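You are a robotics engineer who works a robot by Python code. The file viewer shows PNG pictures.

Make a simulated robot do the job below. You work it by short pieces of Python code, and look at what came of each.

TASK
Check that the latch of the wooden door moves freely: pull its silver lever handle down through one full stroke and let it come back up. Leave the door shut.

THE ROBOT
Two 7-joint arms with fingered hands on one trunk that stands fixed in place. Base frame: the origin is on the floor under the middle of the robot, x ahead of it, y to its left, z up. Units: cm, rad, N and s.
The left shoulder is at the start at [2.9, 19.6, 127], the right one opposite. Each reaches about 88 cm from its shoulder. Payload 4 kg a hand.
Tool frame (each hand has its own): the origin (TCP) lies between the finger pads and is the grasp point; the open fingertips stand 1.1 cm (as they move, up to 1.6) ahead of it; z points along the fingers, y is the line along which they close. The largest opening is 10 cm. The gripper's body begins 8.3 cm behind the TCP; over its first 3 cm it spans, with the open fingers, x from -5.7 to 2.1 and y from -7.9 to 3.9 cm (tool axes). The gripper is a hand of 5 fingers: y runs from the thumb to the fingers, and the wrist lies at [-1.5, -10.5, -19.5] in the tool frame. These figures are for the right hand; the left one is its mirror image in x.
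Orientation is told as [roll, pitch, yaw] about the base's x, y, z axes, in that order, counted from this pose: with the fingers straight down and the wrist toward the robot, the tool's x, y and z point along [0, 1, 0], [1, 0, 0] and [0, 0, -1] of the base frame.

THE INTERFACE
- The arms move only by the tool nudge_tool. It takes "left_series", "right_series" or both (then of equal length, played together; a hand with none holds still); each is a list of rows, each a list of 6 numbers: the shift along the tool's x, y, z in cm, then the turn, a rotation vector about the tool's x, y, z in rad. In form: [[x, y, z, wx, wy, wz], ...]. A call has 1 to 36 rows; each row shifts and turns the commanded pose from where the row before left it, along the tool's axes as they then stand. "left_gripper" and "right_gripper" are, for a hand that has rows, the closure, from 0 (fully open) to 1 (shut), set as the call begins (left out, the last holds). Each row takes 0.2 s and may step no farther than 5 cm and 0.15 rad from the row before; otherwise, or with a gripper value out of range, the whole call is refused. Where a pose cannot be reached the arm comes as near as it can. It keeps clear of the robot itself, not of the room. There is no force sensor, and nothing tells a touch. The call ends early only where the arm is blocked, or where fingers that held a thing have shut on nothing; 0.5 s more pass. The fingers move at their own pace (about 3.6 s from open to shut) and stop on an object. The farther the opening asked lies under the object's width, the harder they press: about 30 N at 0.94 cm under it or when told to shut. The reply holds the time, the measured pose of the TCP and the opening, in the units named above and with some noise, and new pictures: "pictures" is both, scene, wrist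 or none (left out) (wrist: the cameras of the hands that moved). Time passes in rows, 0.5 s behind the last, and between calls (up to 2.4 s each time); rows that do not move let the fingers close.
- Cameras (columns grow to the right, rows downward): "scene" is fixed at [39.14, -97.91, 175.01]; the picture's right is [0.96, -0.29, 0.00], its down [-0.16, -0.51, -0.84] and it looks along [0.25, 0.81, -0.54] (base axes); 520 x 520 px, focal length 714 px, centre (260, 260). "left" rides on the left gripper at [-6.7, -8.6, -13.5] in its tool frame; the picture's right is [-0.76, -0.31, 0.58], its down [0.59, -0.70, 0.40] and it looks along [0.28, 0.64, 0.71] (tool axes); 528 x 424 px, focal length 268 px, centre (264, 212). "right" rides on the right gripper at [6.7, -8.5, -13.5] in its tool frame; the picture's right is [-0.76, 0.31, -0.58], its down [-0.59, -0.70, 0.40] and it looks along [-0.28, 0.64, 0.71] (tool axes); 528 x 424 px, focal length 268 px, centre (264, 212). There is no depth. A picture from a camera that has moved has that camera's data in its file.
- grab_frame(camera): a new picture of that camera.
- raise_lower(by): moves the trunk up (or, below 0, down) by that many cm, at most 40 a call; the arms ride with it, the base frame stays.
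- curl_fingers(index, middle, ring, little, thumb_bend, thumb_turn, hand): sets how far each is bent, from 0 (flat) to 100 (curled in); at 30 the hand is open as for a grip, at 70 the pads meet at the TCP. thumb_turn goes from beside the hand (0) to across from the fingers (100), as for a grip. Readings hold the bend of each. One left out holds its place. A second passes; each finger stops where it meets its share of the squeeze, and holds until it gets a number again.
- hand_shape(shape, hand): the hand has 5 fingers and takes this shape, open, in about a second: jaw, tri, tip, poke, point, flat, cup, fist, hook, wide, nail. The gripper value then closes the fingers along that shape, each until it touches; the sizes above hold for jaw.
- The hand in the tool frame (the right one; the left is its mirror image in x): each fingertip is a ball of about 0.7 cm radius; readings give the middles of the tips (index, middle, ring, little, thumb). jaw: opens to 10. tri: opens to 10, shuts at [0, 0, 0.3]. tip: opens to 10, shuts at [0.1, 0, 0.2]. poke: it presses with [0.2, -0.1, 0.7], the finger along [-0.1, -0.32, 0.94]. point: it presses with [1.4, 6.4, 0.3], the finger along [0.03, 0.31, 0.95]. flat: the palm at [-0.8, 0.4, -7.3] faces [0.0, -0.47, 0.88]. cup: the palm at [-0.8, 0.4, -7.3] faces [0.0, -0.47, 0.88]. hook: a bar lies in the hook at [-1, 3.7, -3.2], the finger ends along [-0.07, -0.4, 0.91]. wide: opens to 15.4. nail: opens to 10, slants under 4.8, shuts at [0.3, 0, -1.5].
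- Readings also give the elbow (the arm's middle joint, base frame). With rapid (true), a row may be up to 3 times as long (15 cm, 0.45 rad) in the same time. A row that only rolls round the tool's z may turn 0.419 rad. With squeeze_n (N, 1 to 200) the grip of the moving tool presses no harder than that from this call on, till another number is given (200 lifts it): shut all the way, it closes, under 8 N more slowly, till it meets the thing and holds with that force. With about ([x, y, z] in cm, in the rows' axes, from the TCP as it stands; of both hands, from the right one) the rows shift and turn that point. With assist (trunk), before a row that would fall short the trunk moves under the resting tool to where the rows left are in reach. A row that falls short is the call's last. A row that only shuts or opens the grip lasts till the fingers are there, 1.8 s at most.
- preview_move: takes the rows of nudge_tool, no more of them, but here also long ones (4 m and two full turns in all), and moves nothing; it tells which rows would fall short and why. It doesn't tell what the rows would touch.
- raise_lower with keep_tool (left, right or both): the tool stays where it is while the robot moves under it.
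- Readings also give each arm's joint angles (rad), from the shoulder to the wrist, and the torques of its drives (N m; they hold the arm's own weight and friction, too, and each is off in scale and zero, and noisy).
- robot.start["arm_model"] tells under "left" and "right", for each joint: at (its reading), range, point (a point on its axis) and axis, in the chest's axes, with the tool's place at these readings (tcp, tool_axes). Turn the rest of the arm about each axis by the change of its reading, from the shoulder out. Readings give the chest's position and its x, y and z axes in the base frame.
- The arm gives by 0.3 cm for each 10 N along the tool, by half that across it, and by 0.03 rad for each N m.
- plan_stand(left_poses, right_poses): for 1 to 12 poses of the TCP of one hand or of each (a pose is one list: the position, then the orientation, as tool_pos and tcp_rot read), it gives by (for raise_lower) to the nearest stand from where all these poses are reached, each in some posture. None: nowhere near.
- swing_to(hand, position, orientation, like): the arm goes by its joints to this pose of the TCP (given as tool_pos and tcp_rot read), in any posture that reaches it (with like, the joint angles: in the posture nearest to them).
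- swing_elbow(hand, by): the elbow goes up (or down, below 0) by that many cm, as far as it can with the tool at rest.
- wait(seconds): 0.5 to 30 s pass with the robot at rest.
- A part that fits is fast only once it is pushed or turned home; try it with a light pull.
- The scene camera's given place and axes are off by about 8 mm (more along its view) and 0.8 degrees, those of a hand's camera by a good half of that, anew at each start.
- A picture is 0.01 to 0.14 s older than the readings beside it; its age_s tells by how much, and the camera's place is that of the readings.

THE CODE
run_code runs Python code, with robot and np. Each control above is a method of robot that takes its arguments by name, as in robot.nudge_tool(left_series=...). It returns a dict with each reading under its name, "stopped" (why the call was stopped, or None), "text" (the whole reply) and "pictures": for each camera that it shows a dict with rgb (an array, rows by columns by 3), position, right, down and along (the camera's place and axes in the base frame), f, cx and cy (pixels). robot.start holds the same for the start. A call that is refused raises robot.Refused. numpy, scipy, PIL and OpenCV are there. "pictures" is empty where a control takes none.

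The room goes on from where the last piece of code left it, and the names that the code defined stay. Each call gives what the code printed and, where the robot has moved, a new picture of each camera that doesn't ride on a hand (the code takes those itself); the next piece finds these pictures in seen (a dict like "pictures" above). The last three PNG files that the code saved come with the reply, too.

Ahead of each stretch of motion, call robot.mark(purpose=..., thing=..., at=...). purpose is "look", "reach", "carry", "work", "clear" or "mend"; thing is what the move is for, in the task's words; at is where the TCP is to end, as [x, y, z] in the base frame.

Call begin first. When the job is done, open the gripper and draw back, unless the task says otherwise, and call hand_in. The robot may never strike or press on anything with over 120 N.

Request:
begin()

```text
The code runs in /workdir/runs/start0.
time_s: 0.0
left_tool_pos: [47.32, 14.98, 114.35]
left_tcp_rot: [0.0, 0.002, 0.0]
left_width: 9.96
left_shape: jaw
left_bend: [30.0, 30.0, 30.0, 30.0, 30.0, 98.0]
left_fingertips: [[-0.55, 5.49, -0.01], [1.09, 5.71, 0.42], [2.79, 5.81, -0.03], [4.26, 5.27, -2.07], [-0.02, -5.77, 0.32]]
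left_joint angles: [0.998, 0.635, -0.592, 2.227, 0.792, -2.011, 0.916]
left_joint torques: [13.74, 3.03, 4.69, 1.61, -0.58, 0.38, 0.04]
left_elbow: [27.93, 38.55, 113.3]
right_tool_pos: [45.08, -29.22, 121.51]
right_tcp_rot: [0.0, -0.002, 0.0]
right_width: 10.0
right_shape: jaw
right_bend: [30.0, 30.0, 30.0, 30.0, 30.0, 98.0]
right_fingertips: [[0.56, 5.49, -0.02], [-1.13, 5.66, 0.48], [-2.82, 5.67, -0.01], [-4.31, 5.33, -2.07], [0.01, -5.76, 0.36]]
right_joint angles: [1.058, 1.086, -0.414, 2.171, 1.201, -1.827, 0.742]
right_joint torques: [12.94, 5.66, 6.91, -0.06, -0.53, 0.56, -0.11]
right_elbow: [18.97, -49.37, 120.53]
trunk travel left (down, up): [-46.8, 27.9]
chest position: [0.84, -0.09, 126.97]
chest axes: [[0.9995, -0.0004, -0.0305], [0.0004, 1.0, 0.0], [0.0305, -0.0001, 0.9995]]
at 0 s; pictures: scene
```

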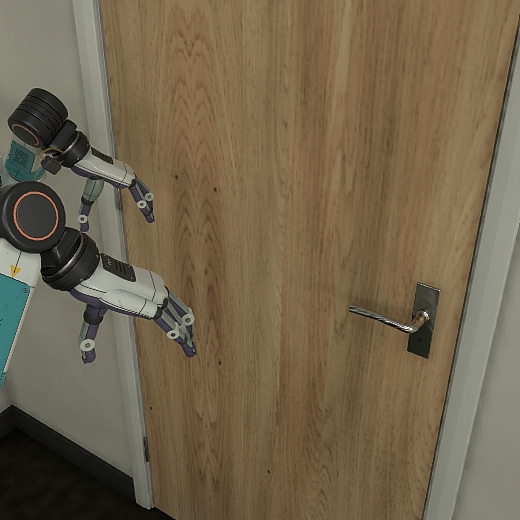

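```python
from PIL import Image
print(robot.start.keys())
print(robot.start['arm_model'])
P={}
for c in ['scene','left','right']:
    r=robot.grab_frame(camera=c)
    p=r['pictures'][c]; P[c]=p
    print(c,{k:v for k,v in p.items() if k!='rgb'})
    im=Image.fromarray(p['rgb']); im.resize((im.width*2,im.height*2),Image.LANCZOS).save(c+'.png')
```

```text
dict_keys(['stopped', 'text', 'time_s', 'left_tool_pos', 'left_tcp_rot', 'left_width', 'left_shape', 'left_bend', 'left_fingertips', 'left_joint angles', 'left_joint torques', 'left_elbow', 'right_tool_pos', 'right_tcp_rot', 'right_width', 'right_shape', 'right_bend', 'right_fingertips', 'right_joint angles', 'right_joint torques', 'right_elbow', 'trunk travel left (down, up)', 'chest position', 'chest axes', 'pictures', 'arm_model'])
{'left': {'at': [0.9978, 0.63582, -0.59202, 2.22704, 0.79186, -2.00992, 0.91665], 'range': [[-1.15192, 2.96706], [-0.40143, 2.56563], [-2.56563, 2.56563], [0.03491, 2.51327], [-2.86234, 2.86234], [-2.00713, 2.00713], [-3.00197, 3.00197]], 'point': [[1.95, 12.53, 0.03], [1.95, 19.62, 0.03], [8.91, 25.74, -4.46], [27.37, 38.64, -13.36], [32.02, 31.96, -6.59], [35.56, 16.49, 7.98], [39.0, 16.49, 3.68]], 'axis': [[0.0, -1.0, 0.0], [0.5419, 0.0, 0.8404], [-0.6762, -0.5938, 0.436], [0.1118, -0.6677, -0.736], [-0.1643, 0.718, -0.6764], [-0.619, -0.609, -0.496], [-0.6253, -0.0002, 0.7804]], 'slides': [False, False, False, False, False, False, False], 'tcp': [46.65, 14.99, -11.2], 'tool_axes': [[-0.0006, 1.0, -0.0003], [0.9996, 0.0006, 0.0297], [0.0297, -0.0003, -0.9996]]}, 'right': {'at': [1.05715, 1.08629, -0.41294, 2.17067, 1.20009, -1.82701, 0.74176], 'range': [[-1.15192, 2.96706], [-0.40143, 2.56563], [-2.56563, 2.56563], [0.03491, 2.51327], [-2.86234, 2.86234], [-2.00713, 2.00713], [-3.00197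, 3.00197]], 'point': [[1.95, -12.52, 0.03], [1.95, -19.61, 0.03], [6.13, -28.72, -2.33], [18.19, -49.41, -5.92], [24.54, -44.68, 1.1], [33.1, -30.6, 14.97], [36.54, -30.6, 10.68]], 'axis': [[0.0, -1.0, 0.0], [-0.491, 0.0, -0.8711], [0.4058, -0.8849, -0.2287], [-0.509, -0.4266, 0.7476], [0.3975, 0.6539, 0.6438], [0.5273, -0.7369, 0.423], [0.6258, 0.0001, -0.78]], 'slides': [False, False, False, False, False, False, False], 'tcp': [44.21, -29.1, -4.2], 'tool_axes': [[-0.0004, 1.0, -0.0003], [0.9995, 0.0004, 0.0304], [0.0304, -0.0002, -0.9995]]}}
scene {'position': array([ 39.14, -97.91, 175.01]), 'right': array([ 0.9558, -0.2942,  0.    ]), 'down': array([-0.1579, -0.5131, -0.8437]), 'along': array([ 0.2482,  0.8063, -0.5369]), 'f': 714.3, 'cx': 260.0, 'cy': 260.0, 'age_s': 0.025}
left {'position': array([ 38.62,   8.35, 127.76]), 'right': array([-0.3085, -0.7572, -0.5757]), 'down': array([-0.7042,  0.5887, -0.3969]), 'along': array([ 0.6395,  0.2829, -0.7149]), 'f': 267.7, 'cx': 264.0, 'cy': 212.0, 'age_s': 0.034}
right {'position': array([ 36.68, -22.4 , 134.82]), 'right': array([ 0.3062, -0.7581,  0.5757]), 'down': array([-0.703 , -0.5879, -0.4002]), 'along': array([ 0.6419, -0.2822, -0.713 ]), 'f': 267.7, 'cx': 264.0, 'cy': 212.0, 'age_s': 0.052}
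at 0 s; pictures: scene.png, left.png, right.png
```

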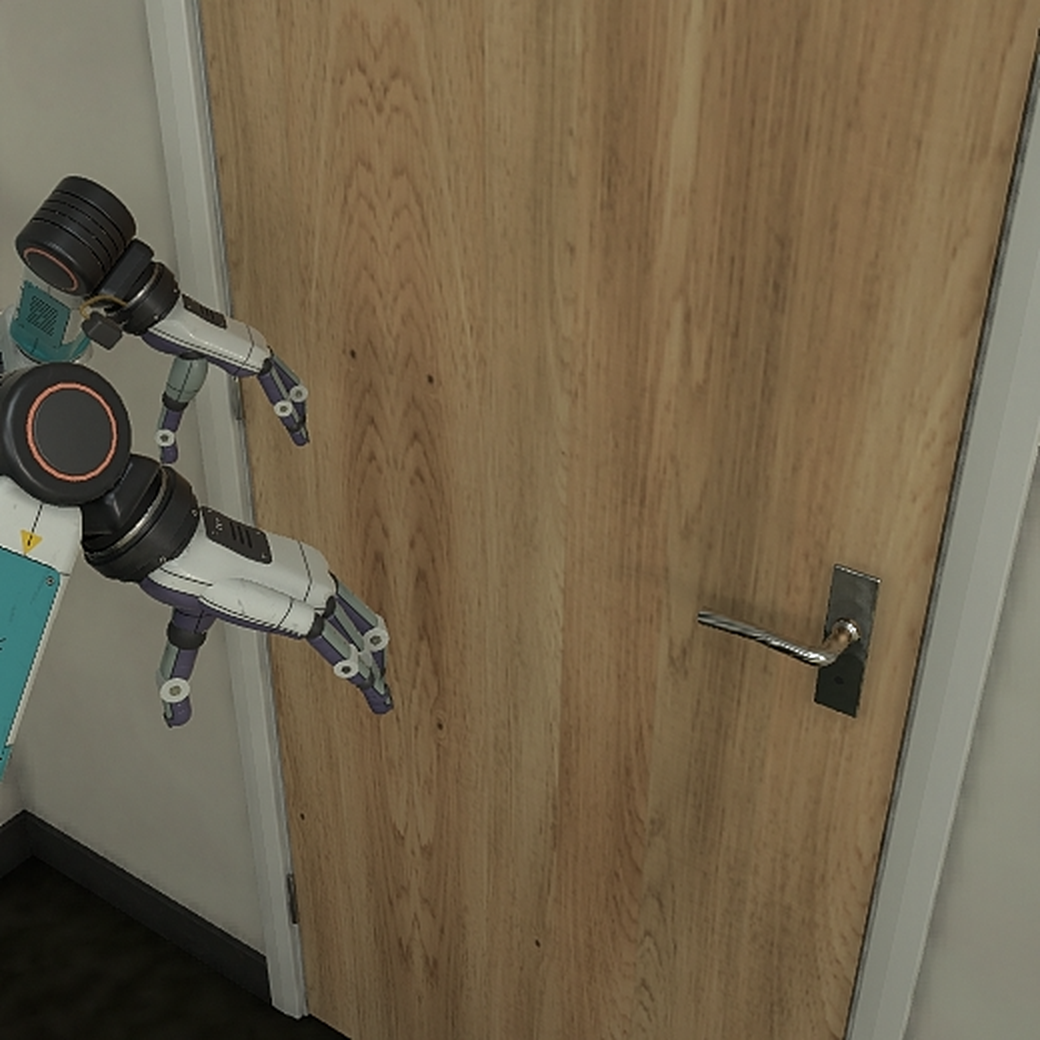

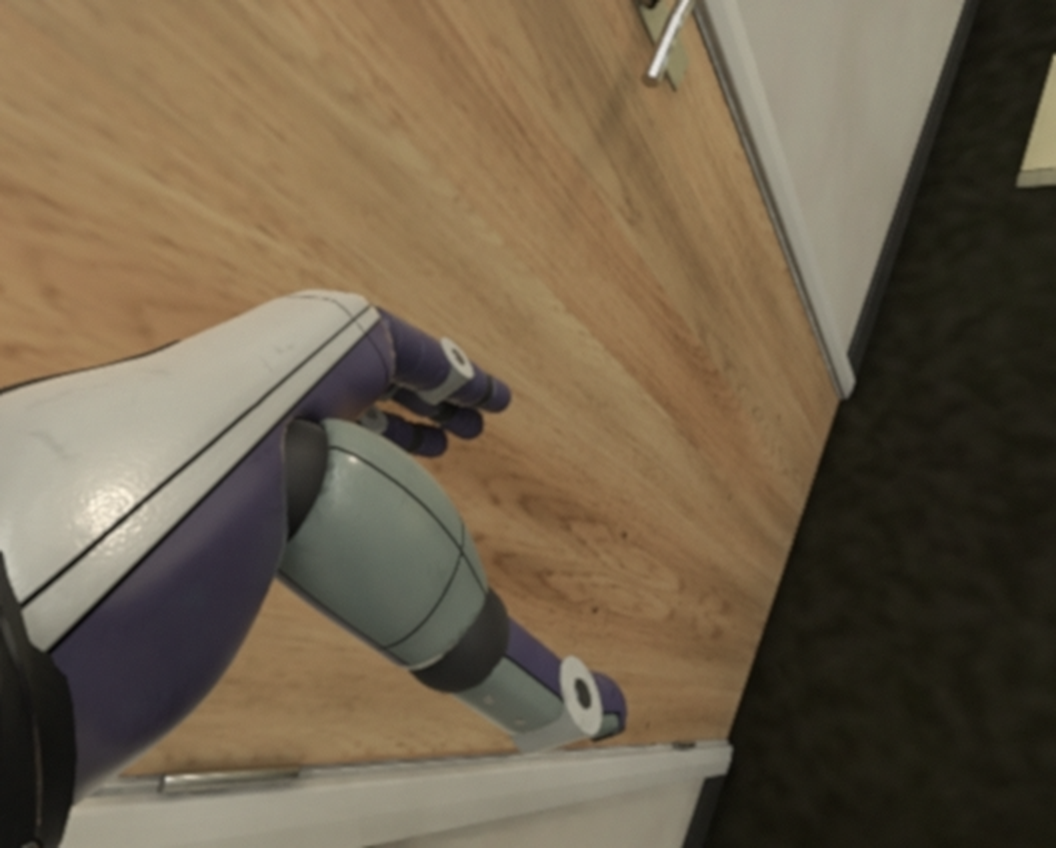

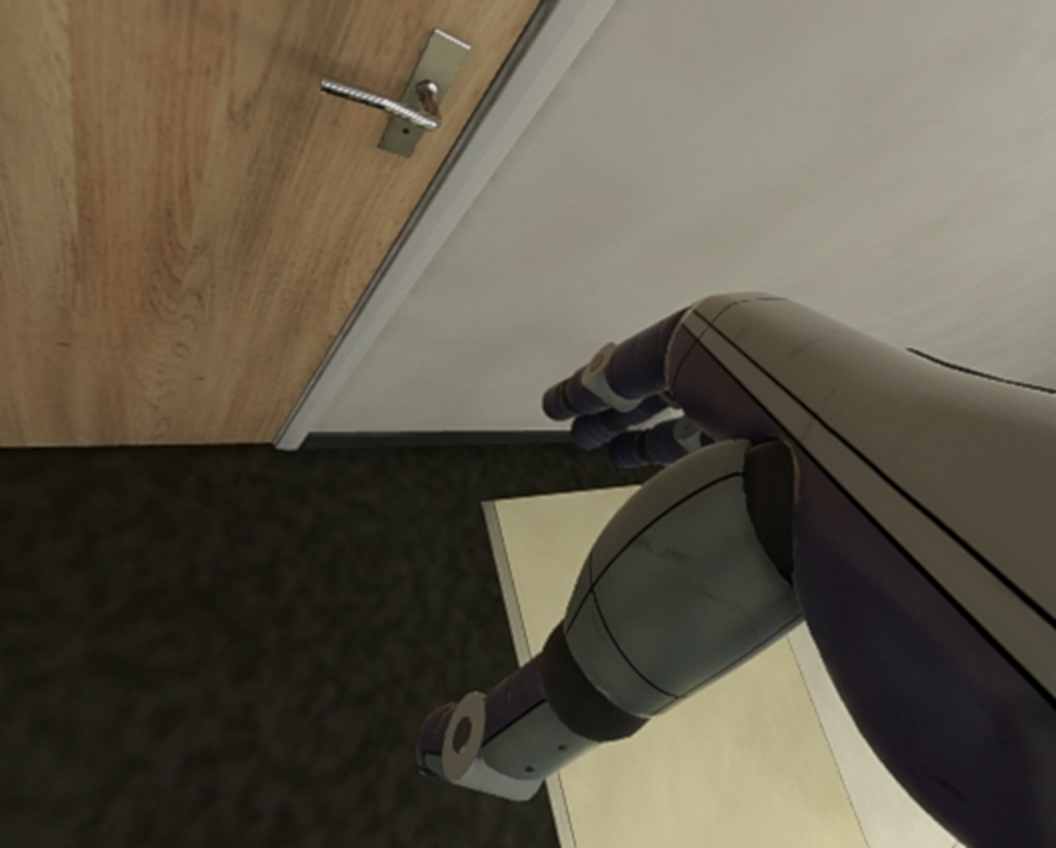

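```python
def crop(p,x0,y0,x1,y1,s,name):
    Image.fromarray(p['rgb']).crop((x0,y0,x1,y1)).resize(((x1-x0)*s,(y1-y0)*s),Image.BICUBIC).save(name)
crop(P['scene'],340,270,450,370,9,'a.png')
crop(P['right'],150,0,250,90,10,'b.png')
crop(P['left'],300,0,380,60,10,'c.png')
```

```text
at 0 s; pictures: a.png, b.png, c.png
```

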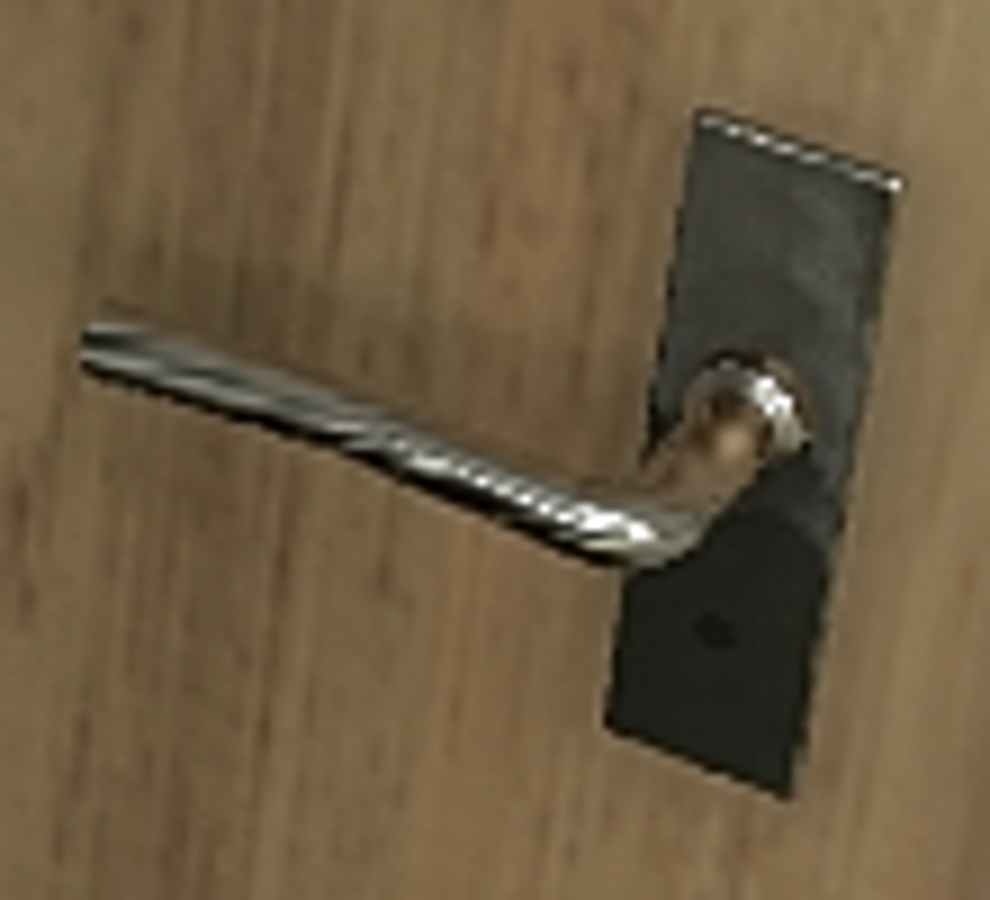

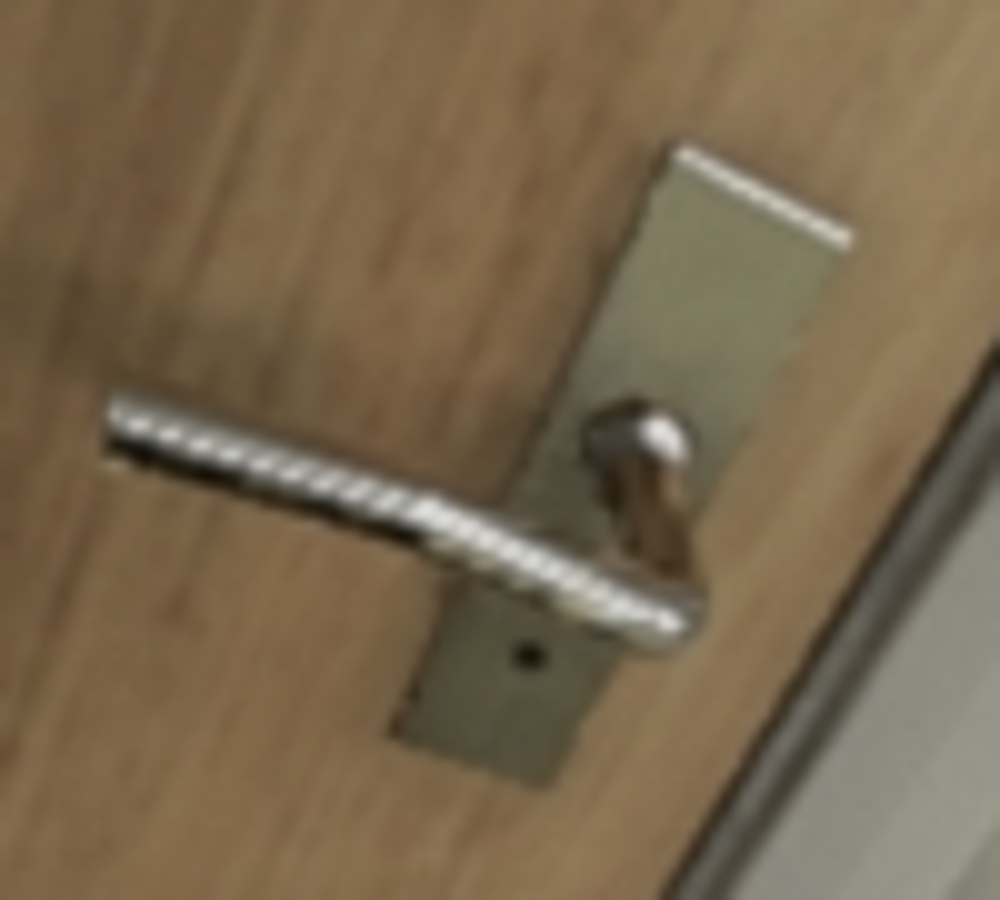

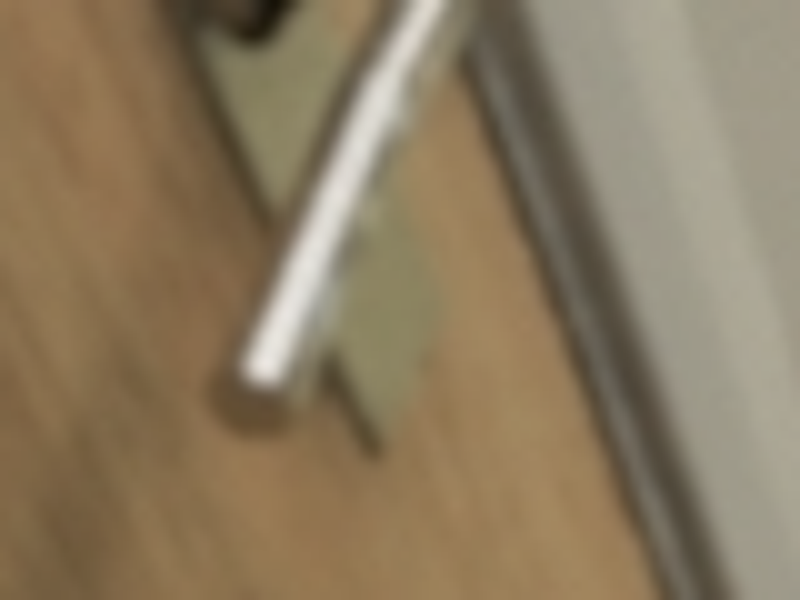

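```python
np.set_printoptions(precision=3,suppress=True)
def ray(p,u,v):
    d=p['along']+p['right']*(u-p['cx'])/p['f']+p['down']*(v-p['cy'])/p['f']
    return np.array(p['position']),d/np.linalg.norm(d)
def tri(rs):
    A=np.zeros((3,3));b=np.zeros(3)
    for o,d in rs:
        M=np.eye(3)-np.outer(d,d);A+=M;b+=M@o
    x=np.linalg.solve(A,b)
    return x,[round(float(np.linalg.norm(np.cross(x-o,d))),2) for o,d in rs]
def proj(p,X):
    d=np.array(X)-p['position'];z=d@p['along']
    return np.array([p['cx']+p['f']*(d@p['right'])/z,p['cy']+p['f']*(d@p['down'])/z])
S=lambda x,y:ray(P['scene'],340+x/9,270+y/9)
Rr=lambda x,y:ray(P['right'],150+x/10,y/10)
L=lambda x,y:ray(P['left'],300+x/10,y/10)
pts={'tip':[S(85,347),Rr(108,428),L(257,397)],'tip2':[S(85,347),Rr(108,428)],'elbow':[S(650,530),Rr(670,612)],
'mid':[S(365,428),Rr(425,515)],
'TL':[S(698,120),Rr(675,158)],'TR':[S(897,190),Rr(850,247)],'BL':[S(605,722),Rr(392,738),L(380,458)],'BR':[S(790,800),Rr(548,792),L(447,305)],
'key':[S(716,630),Rr(529,656)],'rose':[S(748,410),Rr(638,445)]}
for k,v in pts.items(): print(k,*tri(v))
def floor(r,z=0):
    o,d=r;return o+d*(z-o[2])/d[2]
print(floor(ray(P['right'],0,223)),floor(ray(P['right'],137,222)))
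print(floor(ray(P['left'],419,200)),floor(ray(P['left'],364,369)))
print(floor(ray(P['scene'],155,508)),floor(ray(P['scene'],175,519)))
for z in [0,40,75,90]: print(floor(ray(P['right'],242,251),z),floor(ray(P['left'],509,93),z))
print(tri([ray(P['right'],242,251),ray(P['left'],509,93)]))
```

```text
tip [ 84.892  -3.946 100.348] [1.11, 0.74, 0.51]
tip2 [85.146 -3.572 99.733] [0.89, 0.89]
elbow [ 93.053 -12.37  100.052] [1.02, 1.02]
mid [ 89.019  -8.215 100.354] [1.0, 1.0]
TL [ 95.491  -7.89  106.139] [1.03, 1.03]
TR [ 98.003 -11.091 106.181] [1.08, 1.08]
BL [95.183 -8.205 91.606] [1.08, 0.94, 0.32]
BR [ 97.666 -11.413  91.641] [1.17, 1.0, 0.38]
key [96.765 -9.432 94.456] [1.01, 1.01]
rose [ 96.586  -9.54  100.282] [1.17, 1.17]
[69.008 23.462  0.   ] [100.028 -14.927   0.   ]
[ 99.676 -14.205   0.   ] [50.845 46.292  0.   ]
[50.292 43.688  0.   ] [55.172 38.154  0.   ]
[121.385 -72.721   0.   ] [118.992 -72.213   0.   ]
[ 96.253 -57.791  40.   ] [ 93.829 -46.989  40.   ]
[ 74.264 -44.728  75.   ] [ 71.811 -24.919  75.   ]
[ 64.839 -39.129  90.   ] [ 62.374 -15.461  90.   ]
(array([120.125, -72.485,   0.101]), [1.01, 1.01])
at 0 s; pictures: none, as the robot has not moved
```

```python
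from scipy.spatial.transform import Rotation as Rot
R0=np.array([[0,1,0],[1,0,0],[0,0,-1.]]).T
def toR(rpy): return Rot.from_euler('xyz',rpy).as_matrix()@R0
def toE(R): return Rot.from_matrix(R@R0.T).as_euler('xyz')
n=np.array([0.778,0.628,0]);n/=np.linalg.norm(n);up=np.array([0,0,1.]);h=np.cross(up,n)
piv=np.array([92.8,-12.5,100.3])
def graspR(tilt,yaw=0):
    z=n*np.cos(tilt)-up*np.sin(tilt);x=h;y=np.cross(z,x)
    return Rot.from_rotvec(up*yaw).as_matrix()@np.array([x,y,z]).T
def arc(p,R,a):
    Q=Rot.from_rotvec(-n*a).as_matrix()
    return piv+Q@(p-piv),Q@R
g=piv+h*9-n*0.6
print(g,arc(g,np.eye(3),0.7)[0])
for yaw in [0,-0.25]:
  for tilt in [0,0.3,0.5,0.7,0.9]:
    poses=[]
    for a in [0,0.4,0.8,1.0]:
        p,R=arc(g,graspR(tilt,yaw),a);poses.append([float(v) for v in list(p)+list(toE(R))])
    r=robot.plan_stand(right_poses=poses)
    print(yaw,tilt,r['text'] if r else r)
```

```text
[ 86.68   -5.874 100.3  ] [88.01  -7.521 94.502]
solution.py:74: UserWarning: Gimbal lock detected. Setting third angle to zero since it is not possible to uniquely determine all angles.
0 0 by: None
0 0.3 by: -40.0
0 0.5 by: -40.0
0 0.7 by: -40.0
0 0.9 by: -40.0
-0.25 0 by: None
-0.25 0.3 by: -40.0
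-0.25 0.5 by: -40.0
-0.25 0.7 by: -40.0
-0.25 0.9 by: -40.0
at 0 s; pictures: scene
```

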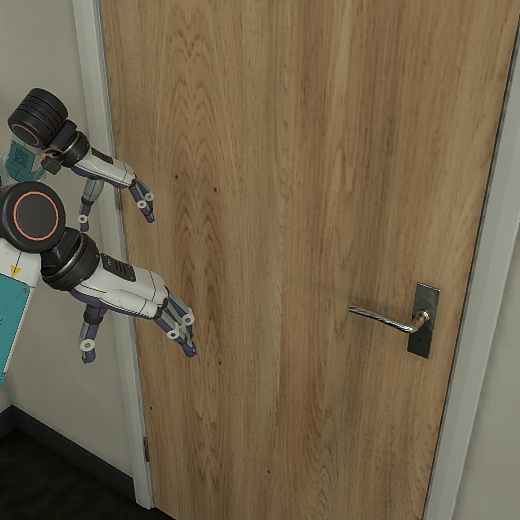

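```python
import warnings;warnings.filterwarnings('ignore')
def ps(pl,hand='right'):
    r=robot.plan_stand(**{hand+'_poses':[[float(v) for v in list(p)+list(toE(R))] for p,R in pl]})
    return r
print(ps([(g,graspR(0.5))]))
for yaw in [0,-0.3,-0.6]:
  for tilt in [0.3,0.5,0.7,0.9]:
    print(yaw,tilt,[ps([arc(g,graspR(tilt,yaw),a)])['by'] for a in [0,0.4,0.8]],[ps([(arc(g,graspR(tilt,yaw),a)[0],graspR(tilt,yaw))])['by'] for a in [0.4,0.8]])
Rf=graspR(0.5,-np.arctan2(n[1],n[0]))
for z in [127,115,100,90,80]:
    print(z,[(x,ps([(np.array([x,-19.6,z]),Rf)])['by']) for x in [82,85,88,91,94,97,100,105]])
```

```text
{'stopped': None, 'text': 'by: -40.0', 'by': -40.0, 'pictures': {}}
0 0.3 [-40.0, -40.0, -40.0] [-40.0, -40.0]
0 0.5 [-40.0, -40.0, -40.0] [-40.0, -40.0]
0 0.7 [-40.0, -40.0, -40.0] [-40.0, -40.0]
0 0.9 [-40.0, -40.0, -40.0] [-40.0, -40.0]
-0.3 0.3 [-40.0, -40.0, -40.0] [-40.0, -40.0]
-0.3 0.5 [-40.0, -40.0, -40.0] [-40.0, -40.0]
-0.3 0.7 [-40.0, -40.0, -40.0] [-40.0, -40.0]
-0.3 0.9 [-30.0, -40.0, -40.0] [-40.0, -40.0]
-0.6 0.3 [-40.0, -40.0, -40.0] [-40.0, -40.0]
-0.6 0.5 [-40.0, -40.0, -40.0] [-40.0, -40.0]
-0.6 0.7 [-40.0, -40.0, -40.0] [-40.0, -40.0]
-0.6 0.9 [-30.0, -40.0, -40.0] [-40.0, -40.0]
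127 [(82, 0.0), (85, 0.0), (88, 0.0), (91, None), (94, None), (97, None), (100, None), (105, None)]
115 [(82, -20.0), (85, -20.0), (88, -30.0), (91, -30.0), (94, None), (97, None), (100, None), (105, None)]
100 [(82, -30.0), (85, -30.0), (88, -40.0), (91, -40.0), (94, -40.0), (97, None), (100, None), (105, None)]
90 [(82, -30.0), (85, -40.0), (88, -40.0), (91, -40.0), (94, -40.0), (97, -40.0), (100, None), (105, None)]
80 [(82, -30.0), (85, -40.0), (88, -40.0), (91, -40.0), (94, -40.0), (97, -40.0), (100, None), (105, None)]
at 0 s; pictures: scene
```

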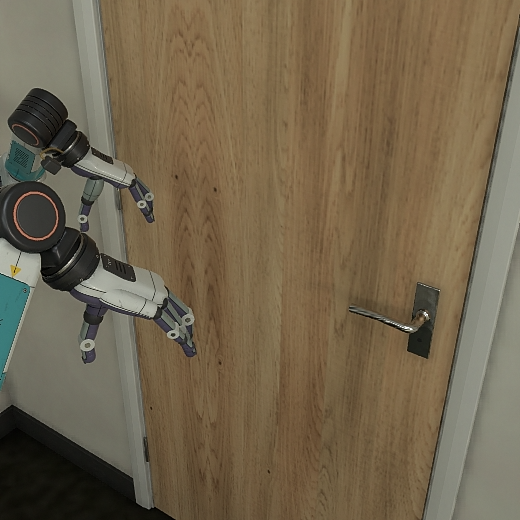

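```python
def rows_from(poses,p0,Rr0):
    rows=[];p,R=p0,Rr0
    for q,Q in poses:
        rows.append([float(v) for v in list(R.T@(q-p))+list(Rot.from_matrix(R.T@Q).as_rotvec())]);p,R=q,Q
    return rows
def line(p0,Ra,p1,Rb,N):
    w=Rot.from_matrix(Ra.T@Rb).as_rotvec();out=[]
    for i in range(1,N+1):
        t=i/N;s=t*t*(3-2*t)
        out.append((p0+(p1-p0)*s,Ra@Rot.from_rotvec(w*s).as_matrix()))
    return out
cp=np.array(robot.start['right_tool_pos']);cR=toR(robot.start['right_tcp_rot'])
Rg=graspR(0.35)
p1=g-15*Rg[:,2]
print(p1,toE(Rg))
rows=rows_from(line(cp,cR,p1,Rg,17),cp,cR)
print(np.linalg.norm(np.array(rows)[:,:3],axis=1).max(),np.linalg.norm(np.array(rows)[:,3:],axis=1).max())
print(robot.preview_move(right_series=rows)['text'])
def camat(p,R):
    return dict(position=p+R@np.array([6.7,-8.5,-13.5]),right=R@np.array([-0.76,0.31,-0.58]),down=R@np.array([-0.59,-0.70,0.40]),along=R@np.array([-0.28,0.64,0.71]),f=267.7,cx=264,cy=212)
for k,v in pts.items(): print(k,proj(camat(p1,Rg),tri(v)[0])*2)
```

```text
[ 75.716 -14.724 105.443] [ 0.    -1.221  0.679]
3.3056805760023114 0.12108970040821587
every row is in reach
right fingertips at the last pose, as now bent (base frame): [[76.7, -12.9, 110.5], [78.1, -14.0, 110.6], [78.9, -15.5, 110.7], [78.2, -18.0, 111.1], [74.3, -15.7, 99.8]]
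tip [313.348 580.425]
tip2 [302.561 589.055]
elbow [485.797 686.049]
mid [408.499 634.973]
TL [484.181 566.131]
TR [530.033 595.487]
BL [357.32  790.583]
BR [415.38  817.578]
key [410.972 751.564]
rose [462.215 662.017]
at 0 s; pictures: scene
```

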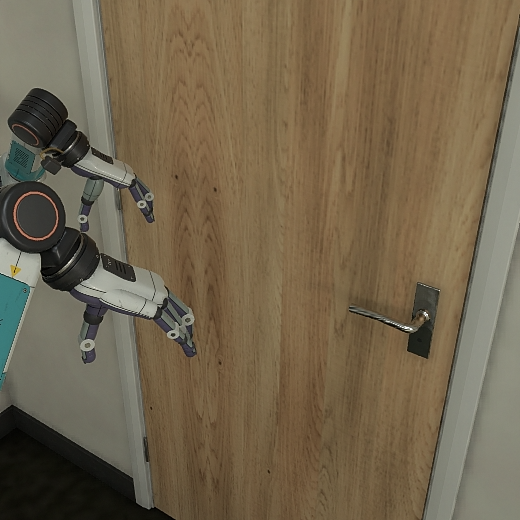

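```python
p1=g-14*n+2.5*up
rows=rows_from(line(cp,cR,p1,Rg,17),cp,cR)
t=robot.preview_move(right_series=rows)['text'];print(t)
if t.startswith('every row'):
    robot.mark(purpose='reach',thing='silver lever handle',at=[float(v) for v in p1])
    r=robot.nudge_tool(right_series=rows,pictures='wrist');print(r['text'])
    cp,cR=p1,Rg;r1=r
    P['r1']=robot.grab_frame(camera='right')['pictures']['right']
    crop(P['r1'],0,0,528,424,2,'right.png')
```

```text
every row is in reach
right fingertips at the last pose, as now bent (base frame): [[76.8, -12.9, 107.9], [78.2, -13.9, 107.9], [79.0, -15.5, 108.1], [78.3, -18.0, 108.4], [74.3, -15.6, 97.2]]
time_s: 3.9
left_tool_pos: [47.32, 15.01, 114.36]
left_tcp_rot: [0.0, 0.002, 0.0]
left_width: 9.96
left_shape: jaw
left_bend: [30.0, 30.0, 30.0, 30.0, 30.0, 98.0]
left_fingertips: [[-0.55, 5.49, -0.01], [1.09, 5.71, 0.42], [2.79, 5.81, -0.03], [4.26, 5.27, -2.07], [-0.02, -5.77, 0.32]]
left_joint angles: [0.997, 0.637, -0.592, 2.227, 0.792, -2.009, 0.916]
left_joint torques: [13.9, 3.09, 5.22, 1.34, -0.52, 0.38, 0.0]
left_elbow: [27.8, 38.77, 112.81]
right_tool_pos: [75.78, -14.55, 102.74]
right_tcp_rot: [0.001, -1.218, 0.678]
right_width: 10.01
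right_shape: jaw
right_bend: [30.0, 30.0, 30.0, 30.0, 30.0, 98.0]
right_fingertips: [[0.56, 5.49, -0.02], [-1.13, 5.66, 0.48], [-2.82, 5.67, -0.01], [-4.3, 5.36, -2.07], [0.01, -5.76, 0.36]]
right_joint angles: [1.093, 0.508, -1.405, 0.744, 0.73, 0.798, 0.578]
right_joint torques: [22.65, 3.05, 6.26, 1.78, 0.35, 0.92, -0.08]
right_elbow: [30.39, -33.89, 112.15]
right joints allow a turn about the tool's z of: [0.698, -0.349]
trunk travel left (down, up): [-46.8, 27.9]
chest position: [0.84, -0.09, 126.99]
chest axes: [[0.9995, -0.0002, -0.0304], [0.0003, 1.0, 0.0001], [0.0304, -0.0001, 0.9995]]
at 4 s; pictures: scene, right.png
```

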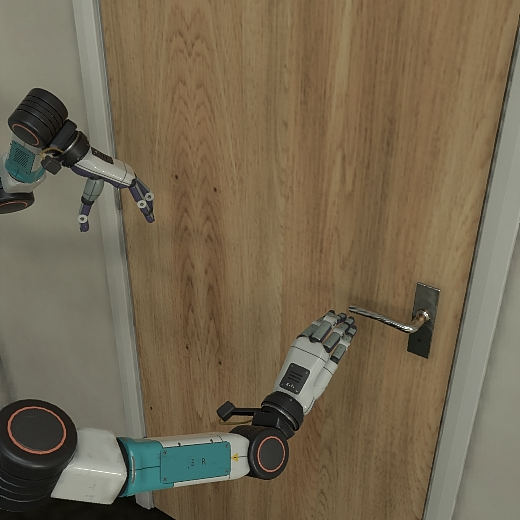

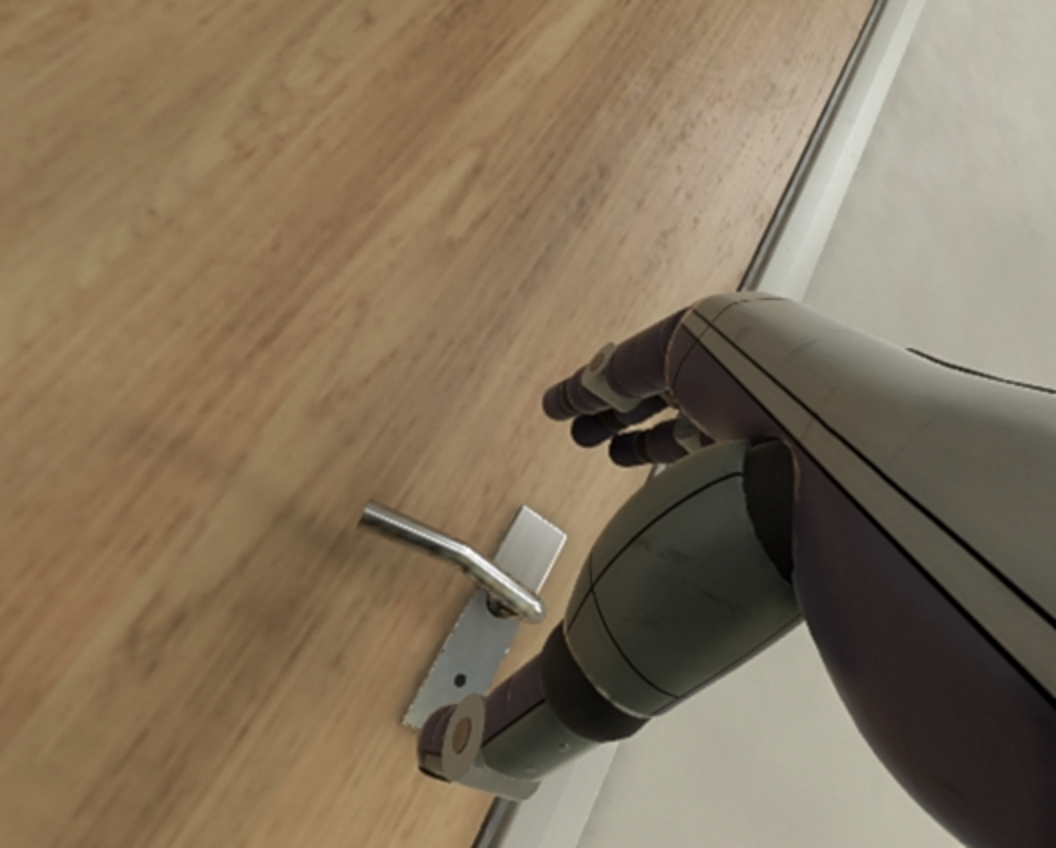

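```python
crop(P['r1'],170,240,300,370,8,'a.png')
crop(seen['scene'],280,290,380,390,9,'b.png')
print({k:v for k,v in P['r1'].items() if k!='rgb'})
for k,v in pts.items(): print(k,(proj(P['r1'],tri(v)[0])-[170,240])*8)
```

```text
{'position': array([ 59.49, -19.2 ,  99.25]), 'right': array([ 0.139, -0.862,  0.488]), 'down': array([ 0.47 , -0.376, -0.798]), 'along': array([0.871, 0.341, 0.353]), 'f': 267.7, 'cx': 264.0, 'cy': 212.0, 'age_s': 0.031}
tip [ 51.226 188.574]
tip2 [  9.423 222.686]
elbow [696.948 621.994]
mid [406.792 412.967]
TL [674.106 184.704]
TR [849.18  302.912]
BL [ 203.583 1025.874]
BR [ 423.054 1136.367]
key [402.738 886.686]
rose [594.081 549.67 ]
at 4 s; pictures: a.png, b.png
```

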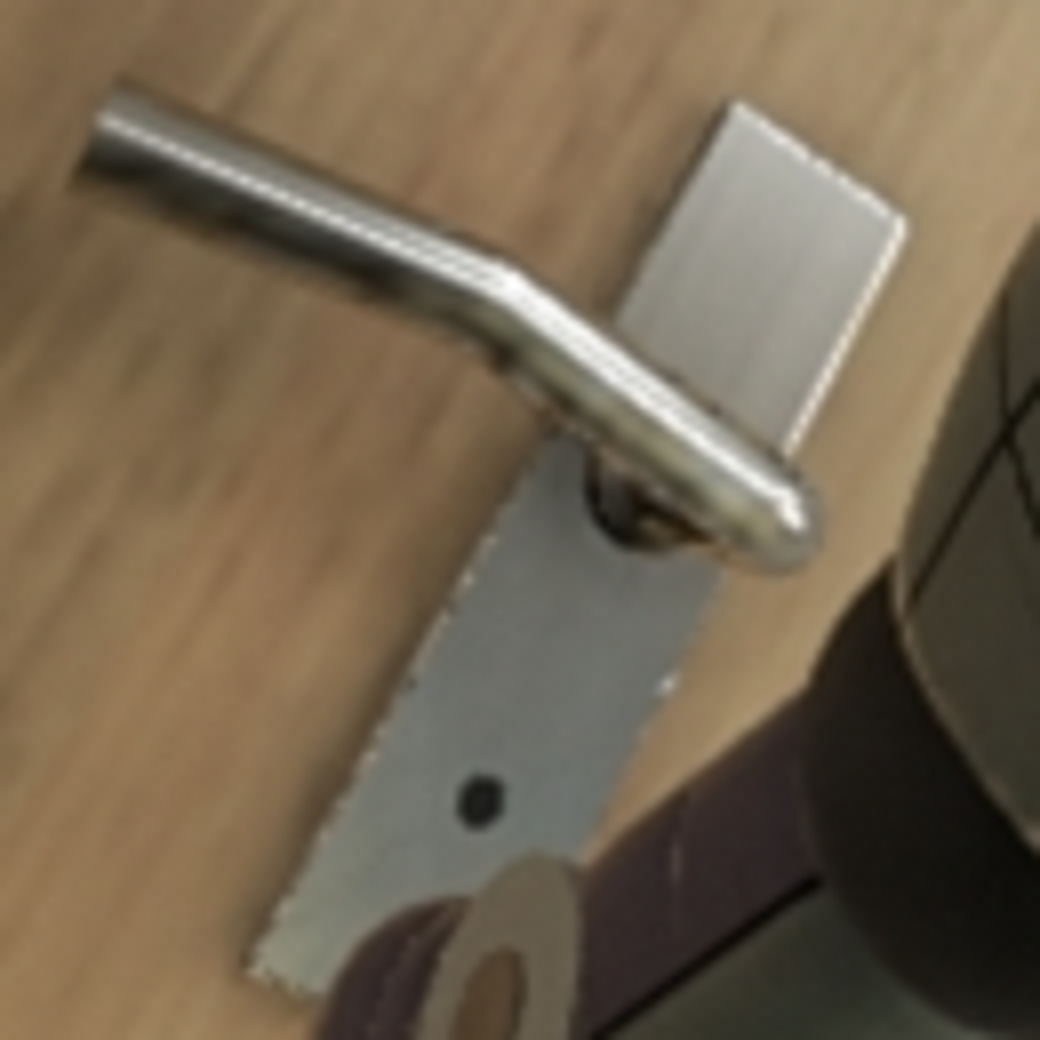

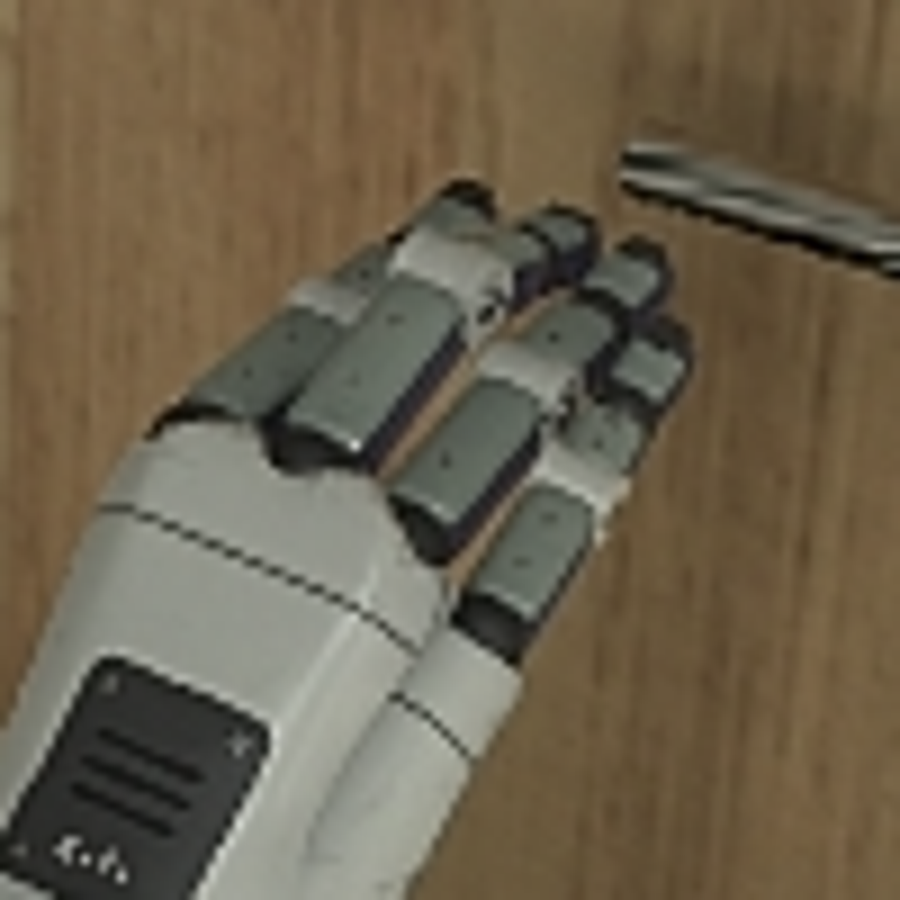

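```python
from scipy.optimize import least_squares
P['s1']=seen['scene']
s_=lambda x,y:('scene',340+x/9,270+y/9)
r_=lambda x,y:('right',150+x/10,y/10)
l_=lambda x,y:('left',300+x/10,y/10)
q_=lambda x,y:('r1',170+x/8,240+y/8)
obs={'tip':[s_(85,347),r_(108,428),l_(257,397),q_(97,130)],'elbow':[s_(650,530),r_(668,610),q_(768,520)],
'mid':[s_(365,424),r_(425,515),q_(482,295)],
'TL':[s_(698,120),r_(675,158),q_(735,98)],'TR':[s_(897,190),r_(850,247),q_(910,222)],'BL':[s_(605,722),r_(392,738),l_(380,458),q_(245,972)],'BR':[s_(790,800),r_(548,792),l_(447,305)],
'key':[s_(716,630),r_(529,656),q_(481,802)],'rose':[s_(748,410),r_(638,445)],
'rug':[('right',241.5,251),('left',508.5,93)]}
Rm=toR(r1['right_tcp_rot']);pm=np.array(r1['right_tool_pos'])
ft=[pm+Rm@np.array(f) for f in r1['right_fingertips']]
known=[(ft[0],('scene',280+463/9,290+215/9)),(ft[1],('scene',280+562/9,290+240/9)),(ft[2],('scene',280+636/9,290+274/9)),(ft[3],('scene',280+656/9,290+350/9)),
(ft[0],('r1',280,202)),(ft[1],('r1',294,215.5)),(ft[2],('r1',312.5,225.5))]
for X,(c,u,v) in known: print(c,proj(P[c],X)-[u,v])
cid={'scene':0,'left':1,'right':2,'r1':2}
def corr(p,e):
    A=np.array([p['right'],p['down'],p['along']]).T
    B=A@Rot.from_rotvec(e[3:]).as_matrix()
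    return dict(p,position=p['position']+A@e[:3],right=B[:,0],down=B[:,1],along=B[:,2])
names=list(obs)
def res(x):
    E=x[:18].reshape(3,6);X=dict(zip(names,x[18:].reshape(-1,3)));out=[]
    C={c:corr(P[c],E[i]) for c,i in cid.items()}
    for k in names:
        for c,u,v in obs[k]: out+=list((proj(C[c],X[k])-[u,v])/(1.5 if k in('mid','rose') else 0.6))
    for Y,(c,u,v) in known: out+=list((proj(C[c],Y)-[u,v])/1.5)
    for i,s in enumerate([1,.55,.55]): out+=list(E[i,:3]/(0.7*s))+list(E[i,3:]/(0.012*s))
    out+=list((X['TL']-X['BL'])[:2]/0.1)+list((X['TR']-X['BR'])[:2]/0.1)+[(X['TL']-X['TR'])[2]/0.1,(X['rug'][2]-0.5)/1]
    return np.array(out)
x0=np.concatenate([np.zeros(18)]+[tri([ray(P[c],u,v) for c,u,v in obs[k]])[0] for k in names])
sol=least_squares(res,x0);E=sol.x[:18].reshape(3,6);X=dict(zip(names,sol.x[18:].reshape(-1,3)))
print(sol.cost,E)
for k in names: print(k,X[k],'n,h',X[k]@n,X[k]@h)
C={c:corr(P[c],E[i]) for c,i in cid.items()}
for c,a,b in [('right',(0,223),(137,222)),('left',(364,369),(419,200)),('scene',(155,508),(175,519))]:
    A,B=floor(ray(C[c],*a),.8),floor(ray(C[c],*b),.8);print(c,A@n,B@n,np.degrees(np.arctan2((B-A)[0],-(B-A)[1])))
```

```text
scene [-1.948 -9.616]
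scene [ -2.014 -10.443]
scene [ -2.077 -10.158]
scene [ -1.841 -11.045]
r1 [ 0.394 -4.108]
r1 [-1.181 -3.487]
r1 [-0.298 -3.586]
14.302115643250243 [[-0.096 -0.735  0.266  0.007 -0.003 -0.011]
 [ 0.32  -0.182 -0.088  0.004 -0.001 -0.004]
 [-0.049 -0.469  0.309 -0.01   0.003  0.008]]
tip [ 84.255  -4.206 101.519] n,h 62.919251234451195 -56.19326170560991
elbow [ 91.904 -12.706 101.853] n,h 63.53266699053318 -67.61242917700677
mid [ 87.813  -8.669 102.296] n,h 62.88439663381077 -61.9011660681959
TL [ 94.312  -8.396 107.789] n,h 68.11341548793612 -65.77060974730959
TR [ 96.789 -11.542 107.789] n,h 68.06514551398926 -69.77492583239159
BL [94.349 -8.373 92.898] n,h 68.15647820534011 -65.77593852451608
BR [ 96.786 -11.533  93.051] n,h 68.0676692373787 -69.76596278283785
key [95.546 -9.975 96.373] n,h 68.08180079120926 -67.77410428236415
rose [ 95.438  -9.984 101.974] n,h 67.9925648938133 -67.71394928986027
rug [119.935 -72.865   0.467] n,h 47.557620457712545 -132.03029232750546
right 68.41390870870043 67.7736983539679 38.161320173726104
left 68.44370320660259 68.59982535077786 39.025988517279295
scene 68.13868678750534 68.5378041124579 42.01055980340374
at 4 s; pictures: none, as the robot has not moved
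```

```python
robot.mark(purpose='reach',thing='silver lever handle',at=[float(v) for v in p1])
r=robot.raise_lower(by=-40,keep_tool='right');print(r['text'])
P['r2']=robot.grab_frame(camera='right')['pictures']['right']
crop(P['r2'],0,0,528,424,2,'right.png')
P['l2']=robot.grab_frame(camera='left')['pictures']['left']
crop(P['l2'],0,0,528,424,1,'left.png')
```

```text
time_s: 10.4
left_tool_pos: [48.16, 14.92, 72.53]
left_tcp_rot: [0.001, 0.056, 0.0]
left_width: 9.96
left_shape: jaw
left_bend: [30.0, 30.0, 30.0, 30.0, 30.0, 98.0]
left_fingertips: [[-0.55, 5.49, -0.01], [1.09, 5.71, 0.42], [2.79, 5.81, -0.03], [4.26, 5.27, -2.07], [-0.02, -5.77, 0.32]]
left_joint angles: [1.433, 0.826, -0.728, 2.51, 1.054, -2.012, 1.255]
left_joint torques: [11.38, 2.49, 5.39, 0.74, -0.71, 0.07, -0.04]
left_elbow: [35.61, 43.72, 75.69]
right_tool_pos: [75.83, -14.56, 102.72]
right_tcp_rot: [0.001, -1.22, 0.679]
right_width: 10.01
right_shape: jaw
right_bend: [30.0, 30.0, 30.0, 30.0, 30.0, 98.0]
right_fingertips: [[0.56, 5.49, -0.02], [-1.13, 5.66, 0.48], [-2.82, 5.67, -0.01], [-4.3, 5.36, -2.07], [0.01, -5.76, 0.36]]
right_joint angles: [2.082, 0.979, -1.361, 1.651, 0.78, -0.019, 0.885]
right_joint torques: [18.28, -0.31, 9.68, -0.61, -0.07, 0.71, -0.08]
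right_elbow: [34.66, -46.53, 89.94]
trunk travel left (down, up): [-6.8, 67.9]
chest position: [11.28, 0.03, 87.11]
chest axes: [[0.9261, 0.0, -0.3774], [-0.0001, 1.0, 0.0], [0.3774, 0.0, 0.9261]]
at 10 s; pictures: scene, right.png, left.png
```

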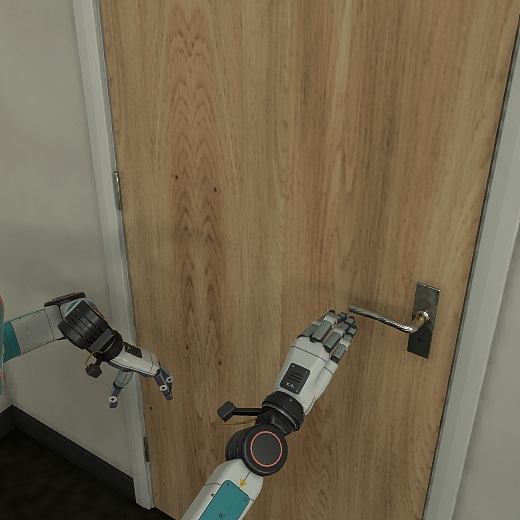

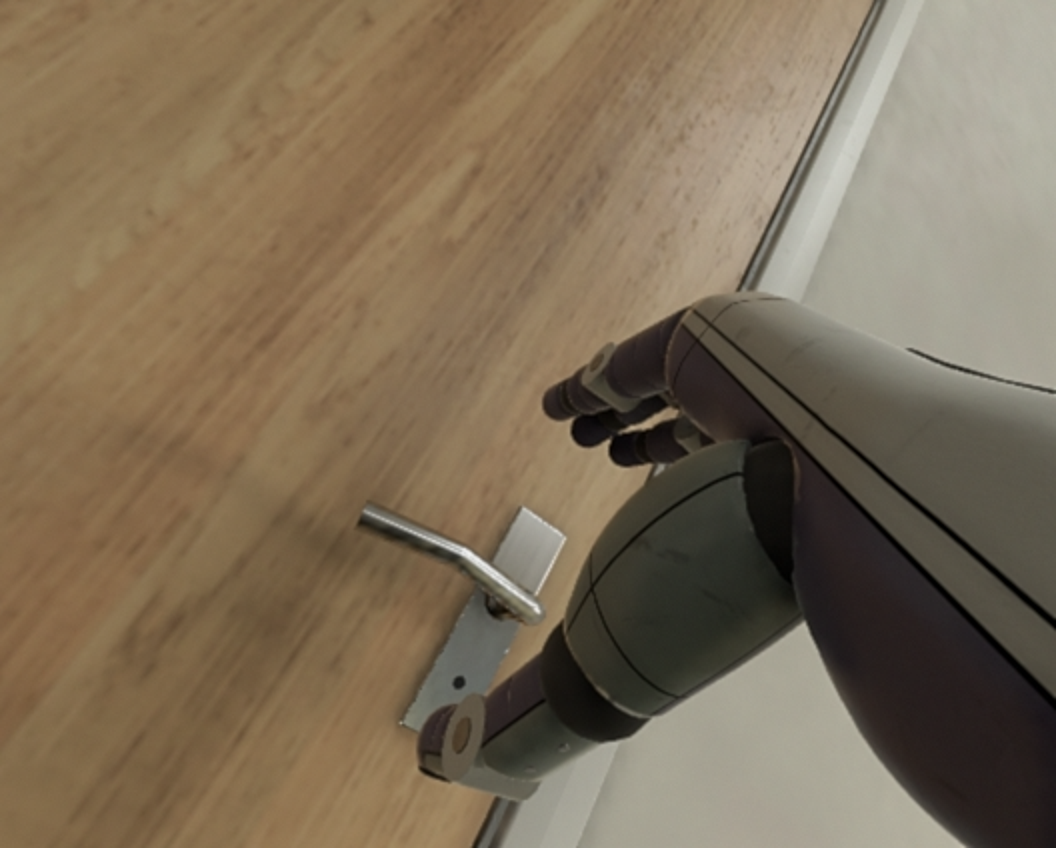

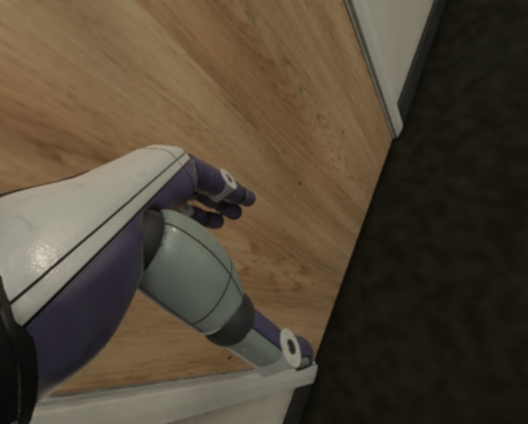

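```python
r2=r
yaw=np.radians(38.6);n=np.array([np.cos(yaw),np.sin(yaw),0]);h=np.cross(up,n)
piv=X['elbow'].copy();piv[2]=101.9;piv-=0.08*h
bar=X['mid']+(X['tip']-X['mid'])*0.48
print(bar,(bar-piv)@h,(bar-piv)@n)
for tilt in [0.1,0.2,0.3]:
    Rg=Rot.from_rotvec(-n*0.09).as_matrix()@graspR(tilt)
    g=bar+0.7*Rg[:,2]
    poses=line(cp,cR,g,Rg,12)+[arc(g,Rg,a) for a in np.linspace(0.06,1.2,20)]
    print(tilt,g,robot.preview_move(right_series=rows_from(poses,cp,cR))['text'])
```

```text
[ 86.105  -6.527 101.923] 8.527511864398496 -0.6773138901469362
0.1 [ 86.653  -6.097 101.854] right hand would fall short: row 31, 32 (row 31: the arm is stretched; short by 0.6 cm and 0.052 rad; the last pose is in reach with the trunk moved by -5.0 cm; with assist the robot looks for a place from which the rows are in reach)
right fingertips at the last pose, as now bent (base frame): [[87.0, -5.6, 94.8], [87.5, -5.6, 96.4], [87.5, -6.2, 98.1], [86.1, -7.9, 99.5], [93.2, -14.8, 92.2]]
0.2 [ 86.649  -6.108 101.785] every row is in reach
right fingertips at the last pose, as now bent (base frame): [[87.5, -5.5, 94.8], [88.1, -5.5, 96.5], [88.0, -6.0, 98.1], [86.6, -7.6, 99.6], [92.8, -15.2, 92.3]]
0.3 [ 86.639  -6.124 101.717] every row is in reach
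right fingertips at the last pose, as now bent (base frame): [[88.0, -5.3, 94.7], [88.6, -5.3, 96.3], [88.6, -5.8, 98.0], [87.0, -7.2, 99.5], [92.3, -15.5, 92.2]]
at 10 s; pictures: scene
```

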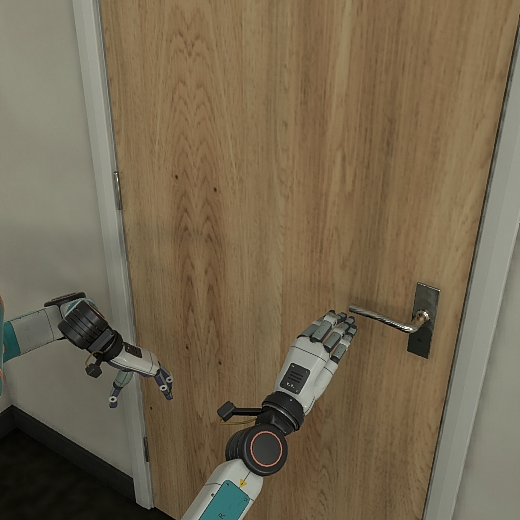

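```python
Rg=Rot.from_rotvec(-n*0.09).as_matrix()@graspR(0.25)
g=bar+0.6*Rg[:,2]
rows=rows_from(line(cp,cR,g,Rg,12),cp,cR)
robot.mark(purpose='reach',thing='silver lever handle',at=[float(v) for v in g])
r=robot.nudge_tool(right_series=rows,right_gripper=0.5);cp,cR=g,Rg;r3=r
def show(r):
    print('\n'.join(l for l in r['text'].split('\n') if not l.startswith('left') and not l.startswith('chest axes')));print('stopped',r['stopped'])
show(r)
def snap(tag):
    P['r'+tag]=robot.grab_frame(camera='right')['pictures']['right']
    P['s'+tag]=robot.grab_frame(camera='scene')['pictures']['scene']
    crop(P['r'+tag],100,140,400,424,3,'right.png');crop(P['s'+tag],300,260,470,410,6,'a.png')
snap('3')
c3=corr(P['r3'],E[2])
for k in names[:-1]: print(k,(proj(c3,X[k])-[100,140])*3)
```

```text
time_s: 13.7
right_tool_pos: [86.34, -6.06, 101.77]
right_tcp_rot: [-0.349, -1.305, 1.015]
right_width: 5.01
right_shape: jaw
right_bend: [50.0, 50.0, 50.0, 50.0, 50.0, 100.0]
right_fingertips: [[0.58, 3.16, 0.41], [-1.17, 3.18, 0.42], [-2.69, 3.16, 0.07], [-4.14, 3.37, -1.33], [-0.03, -3.32, 0.32]]
right_joint angles: [1.979, 0.56, -1.281, 1.157, 0.649, 0.166, 0.761]
right_joint torques: [22.55, 1.0, 8.57, 1.19, 0.17, 0.62, -0.08]
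right_elbow: [43.89, -35.31, 88.16]
right joints allow a turn about the tool's z of: [3.142, -1.047]
trunk travel left (down, up): [-6.9, 67.8]
chest position: [11.27, 0.03, 87.12]
stopped None
tip [391.912 302.434]
elbow [753.789 595.34 ]
mid [613.789 439.934]
TL [670.226 354.594]
TR [752.956 429.079]
BL [409.876 888.954]
BR [538.934 956.161]
key [545.045 770.423]
rose [637.515 562.549]
at 14 s; pictures: scene, right.png, a.png
```

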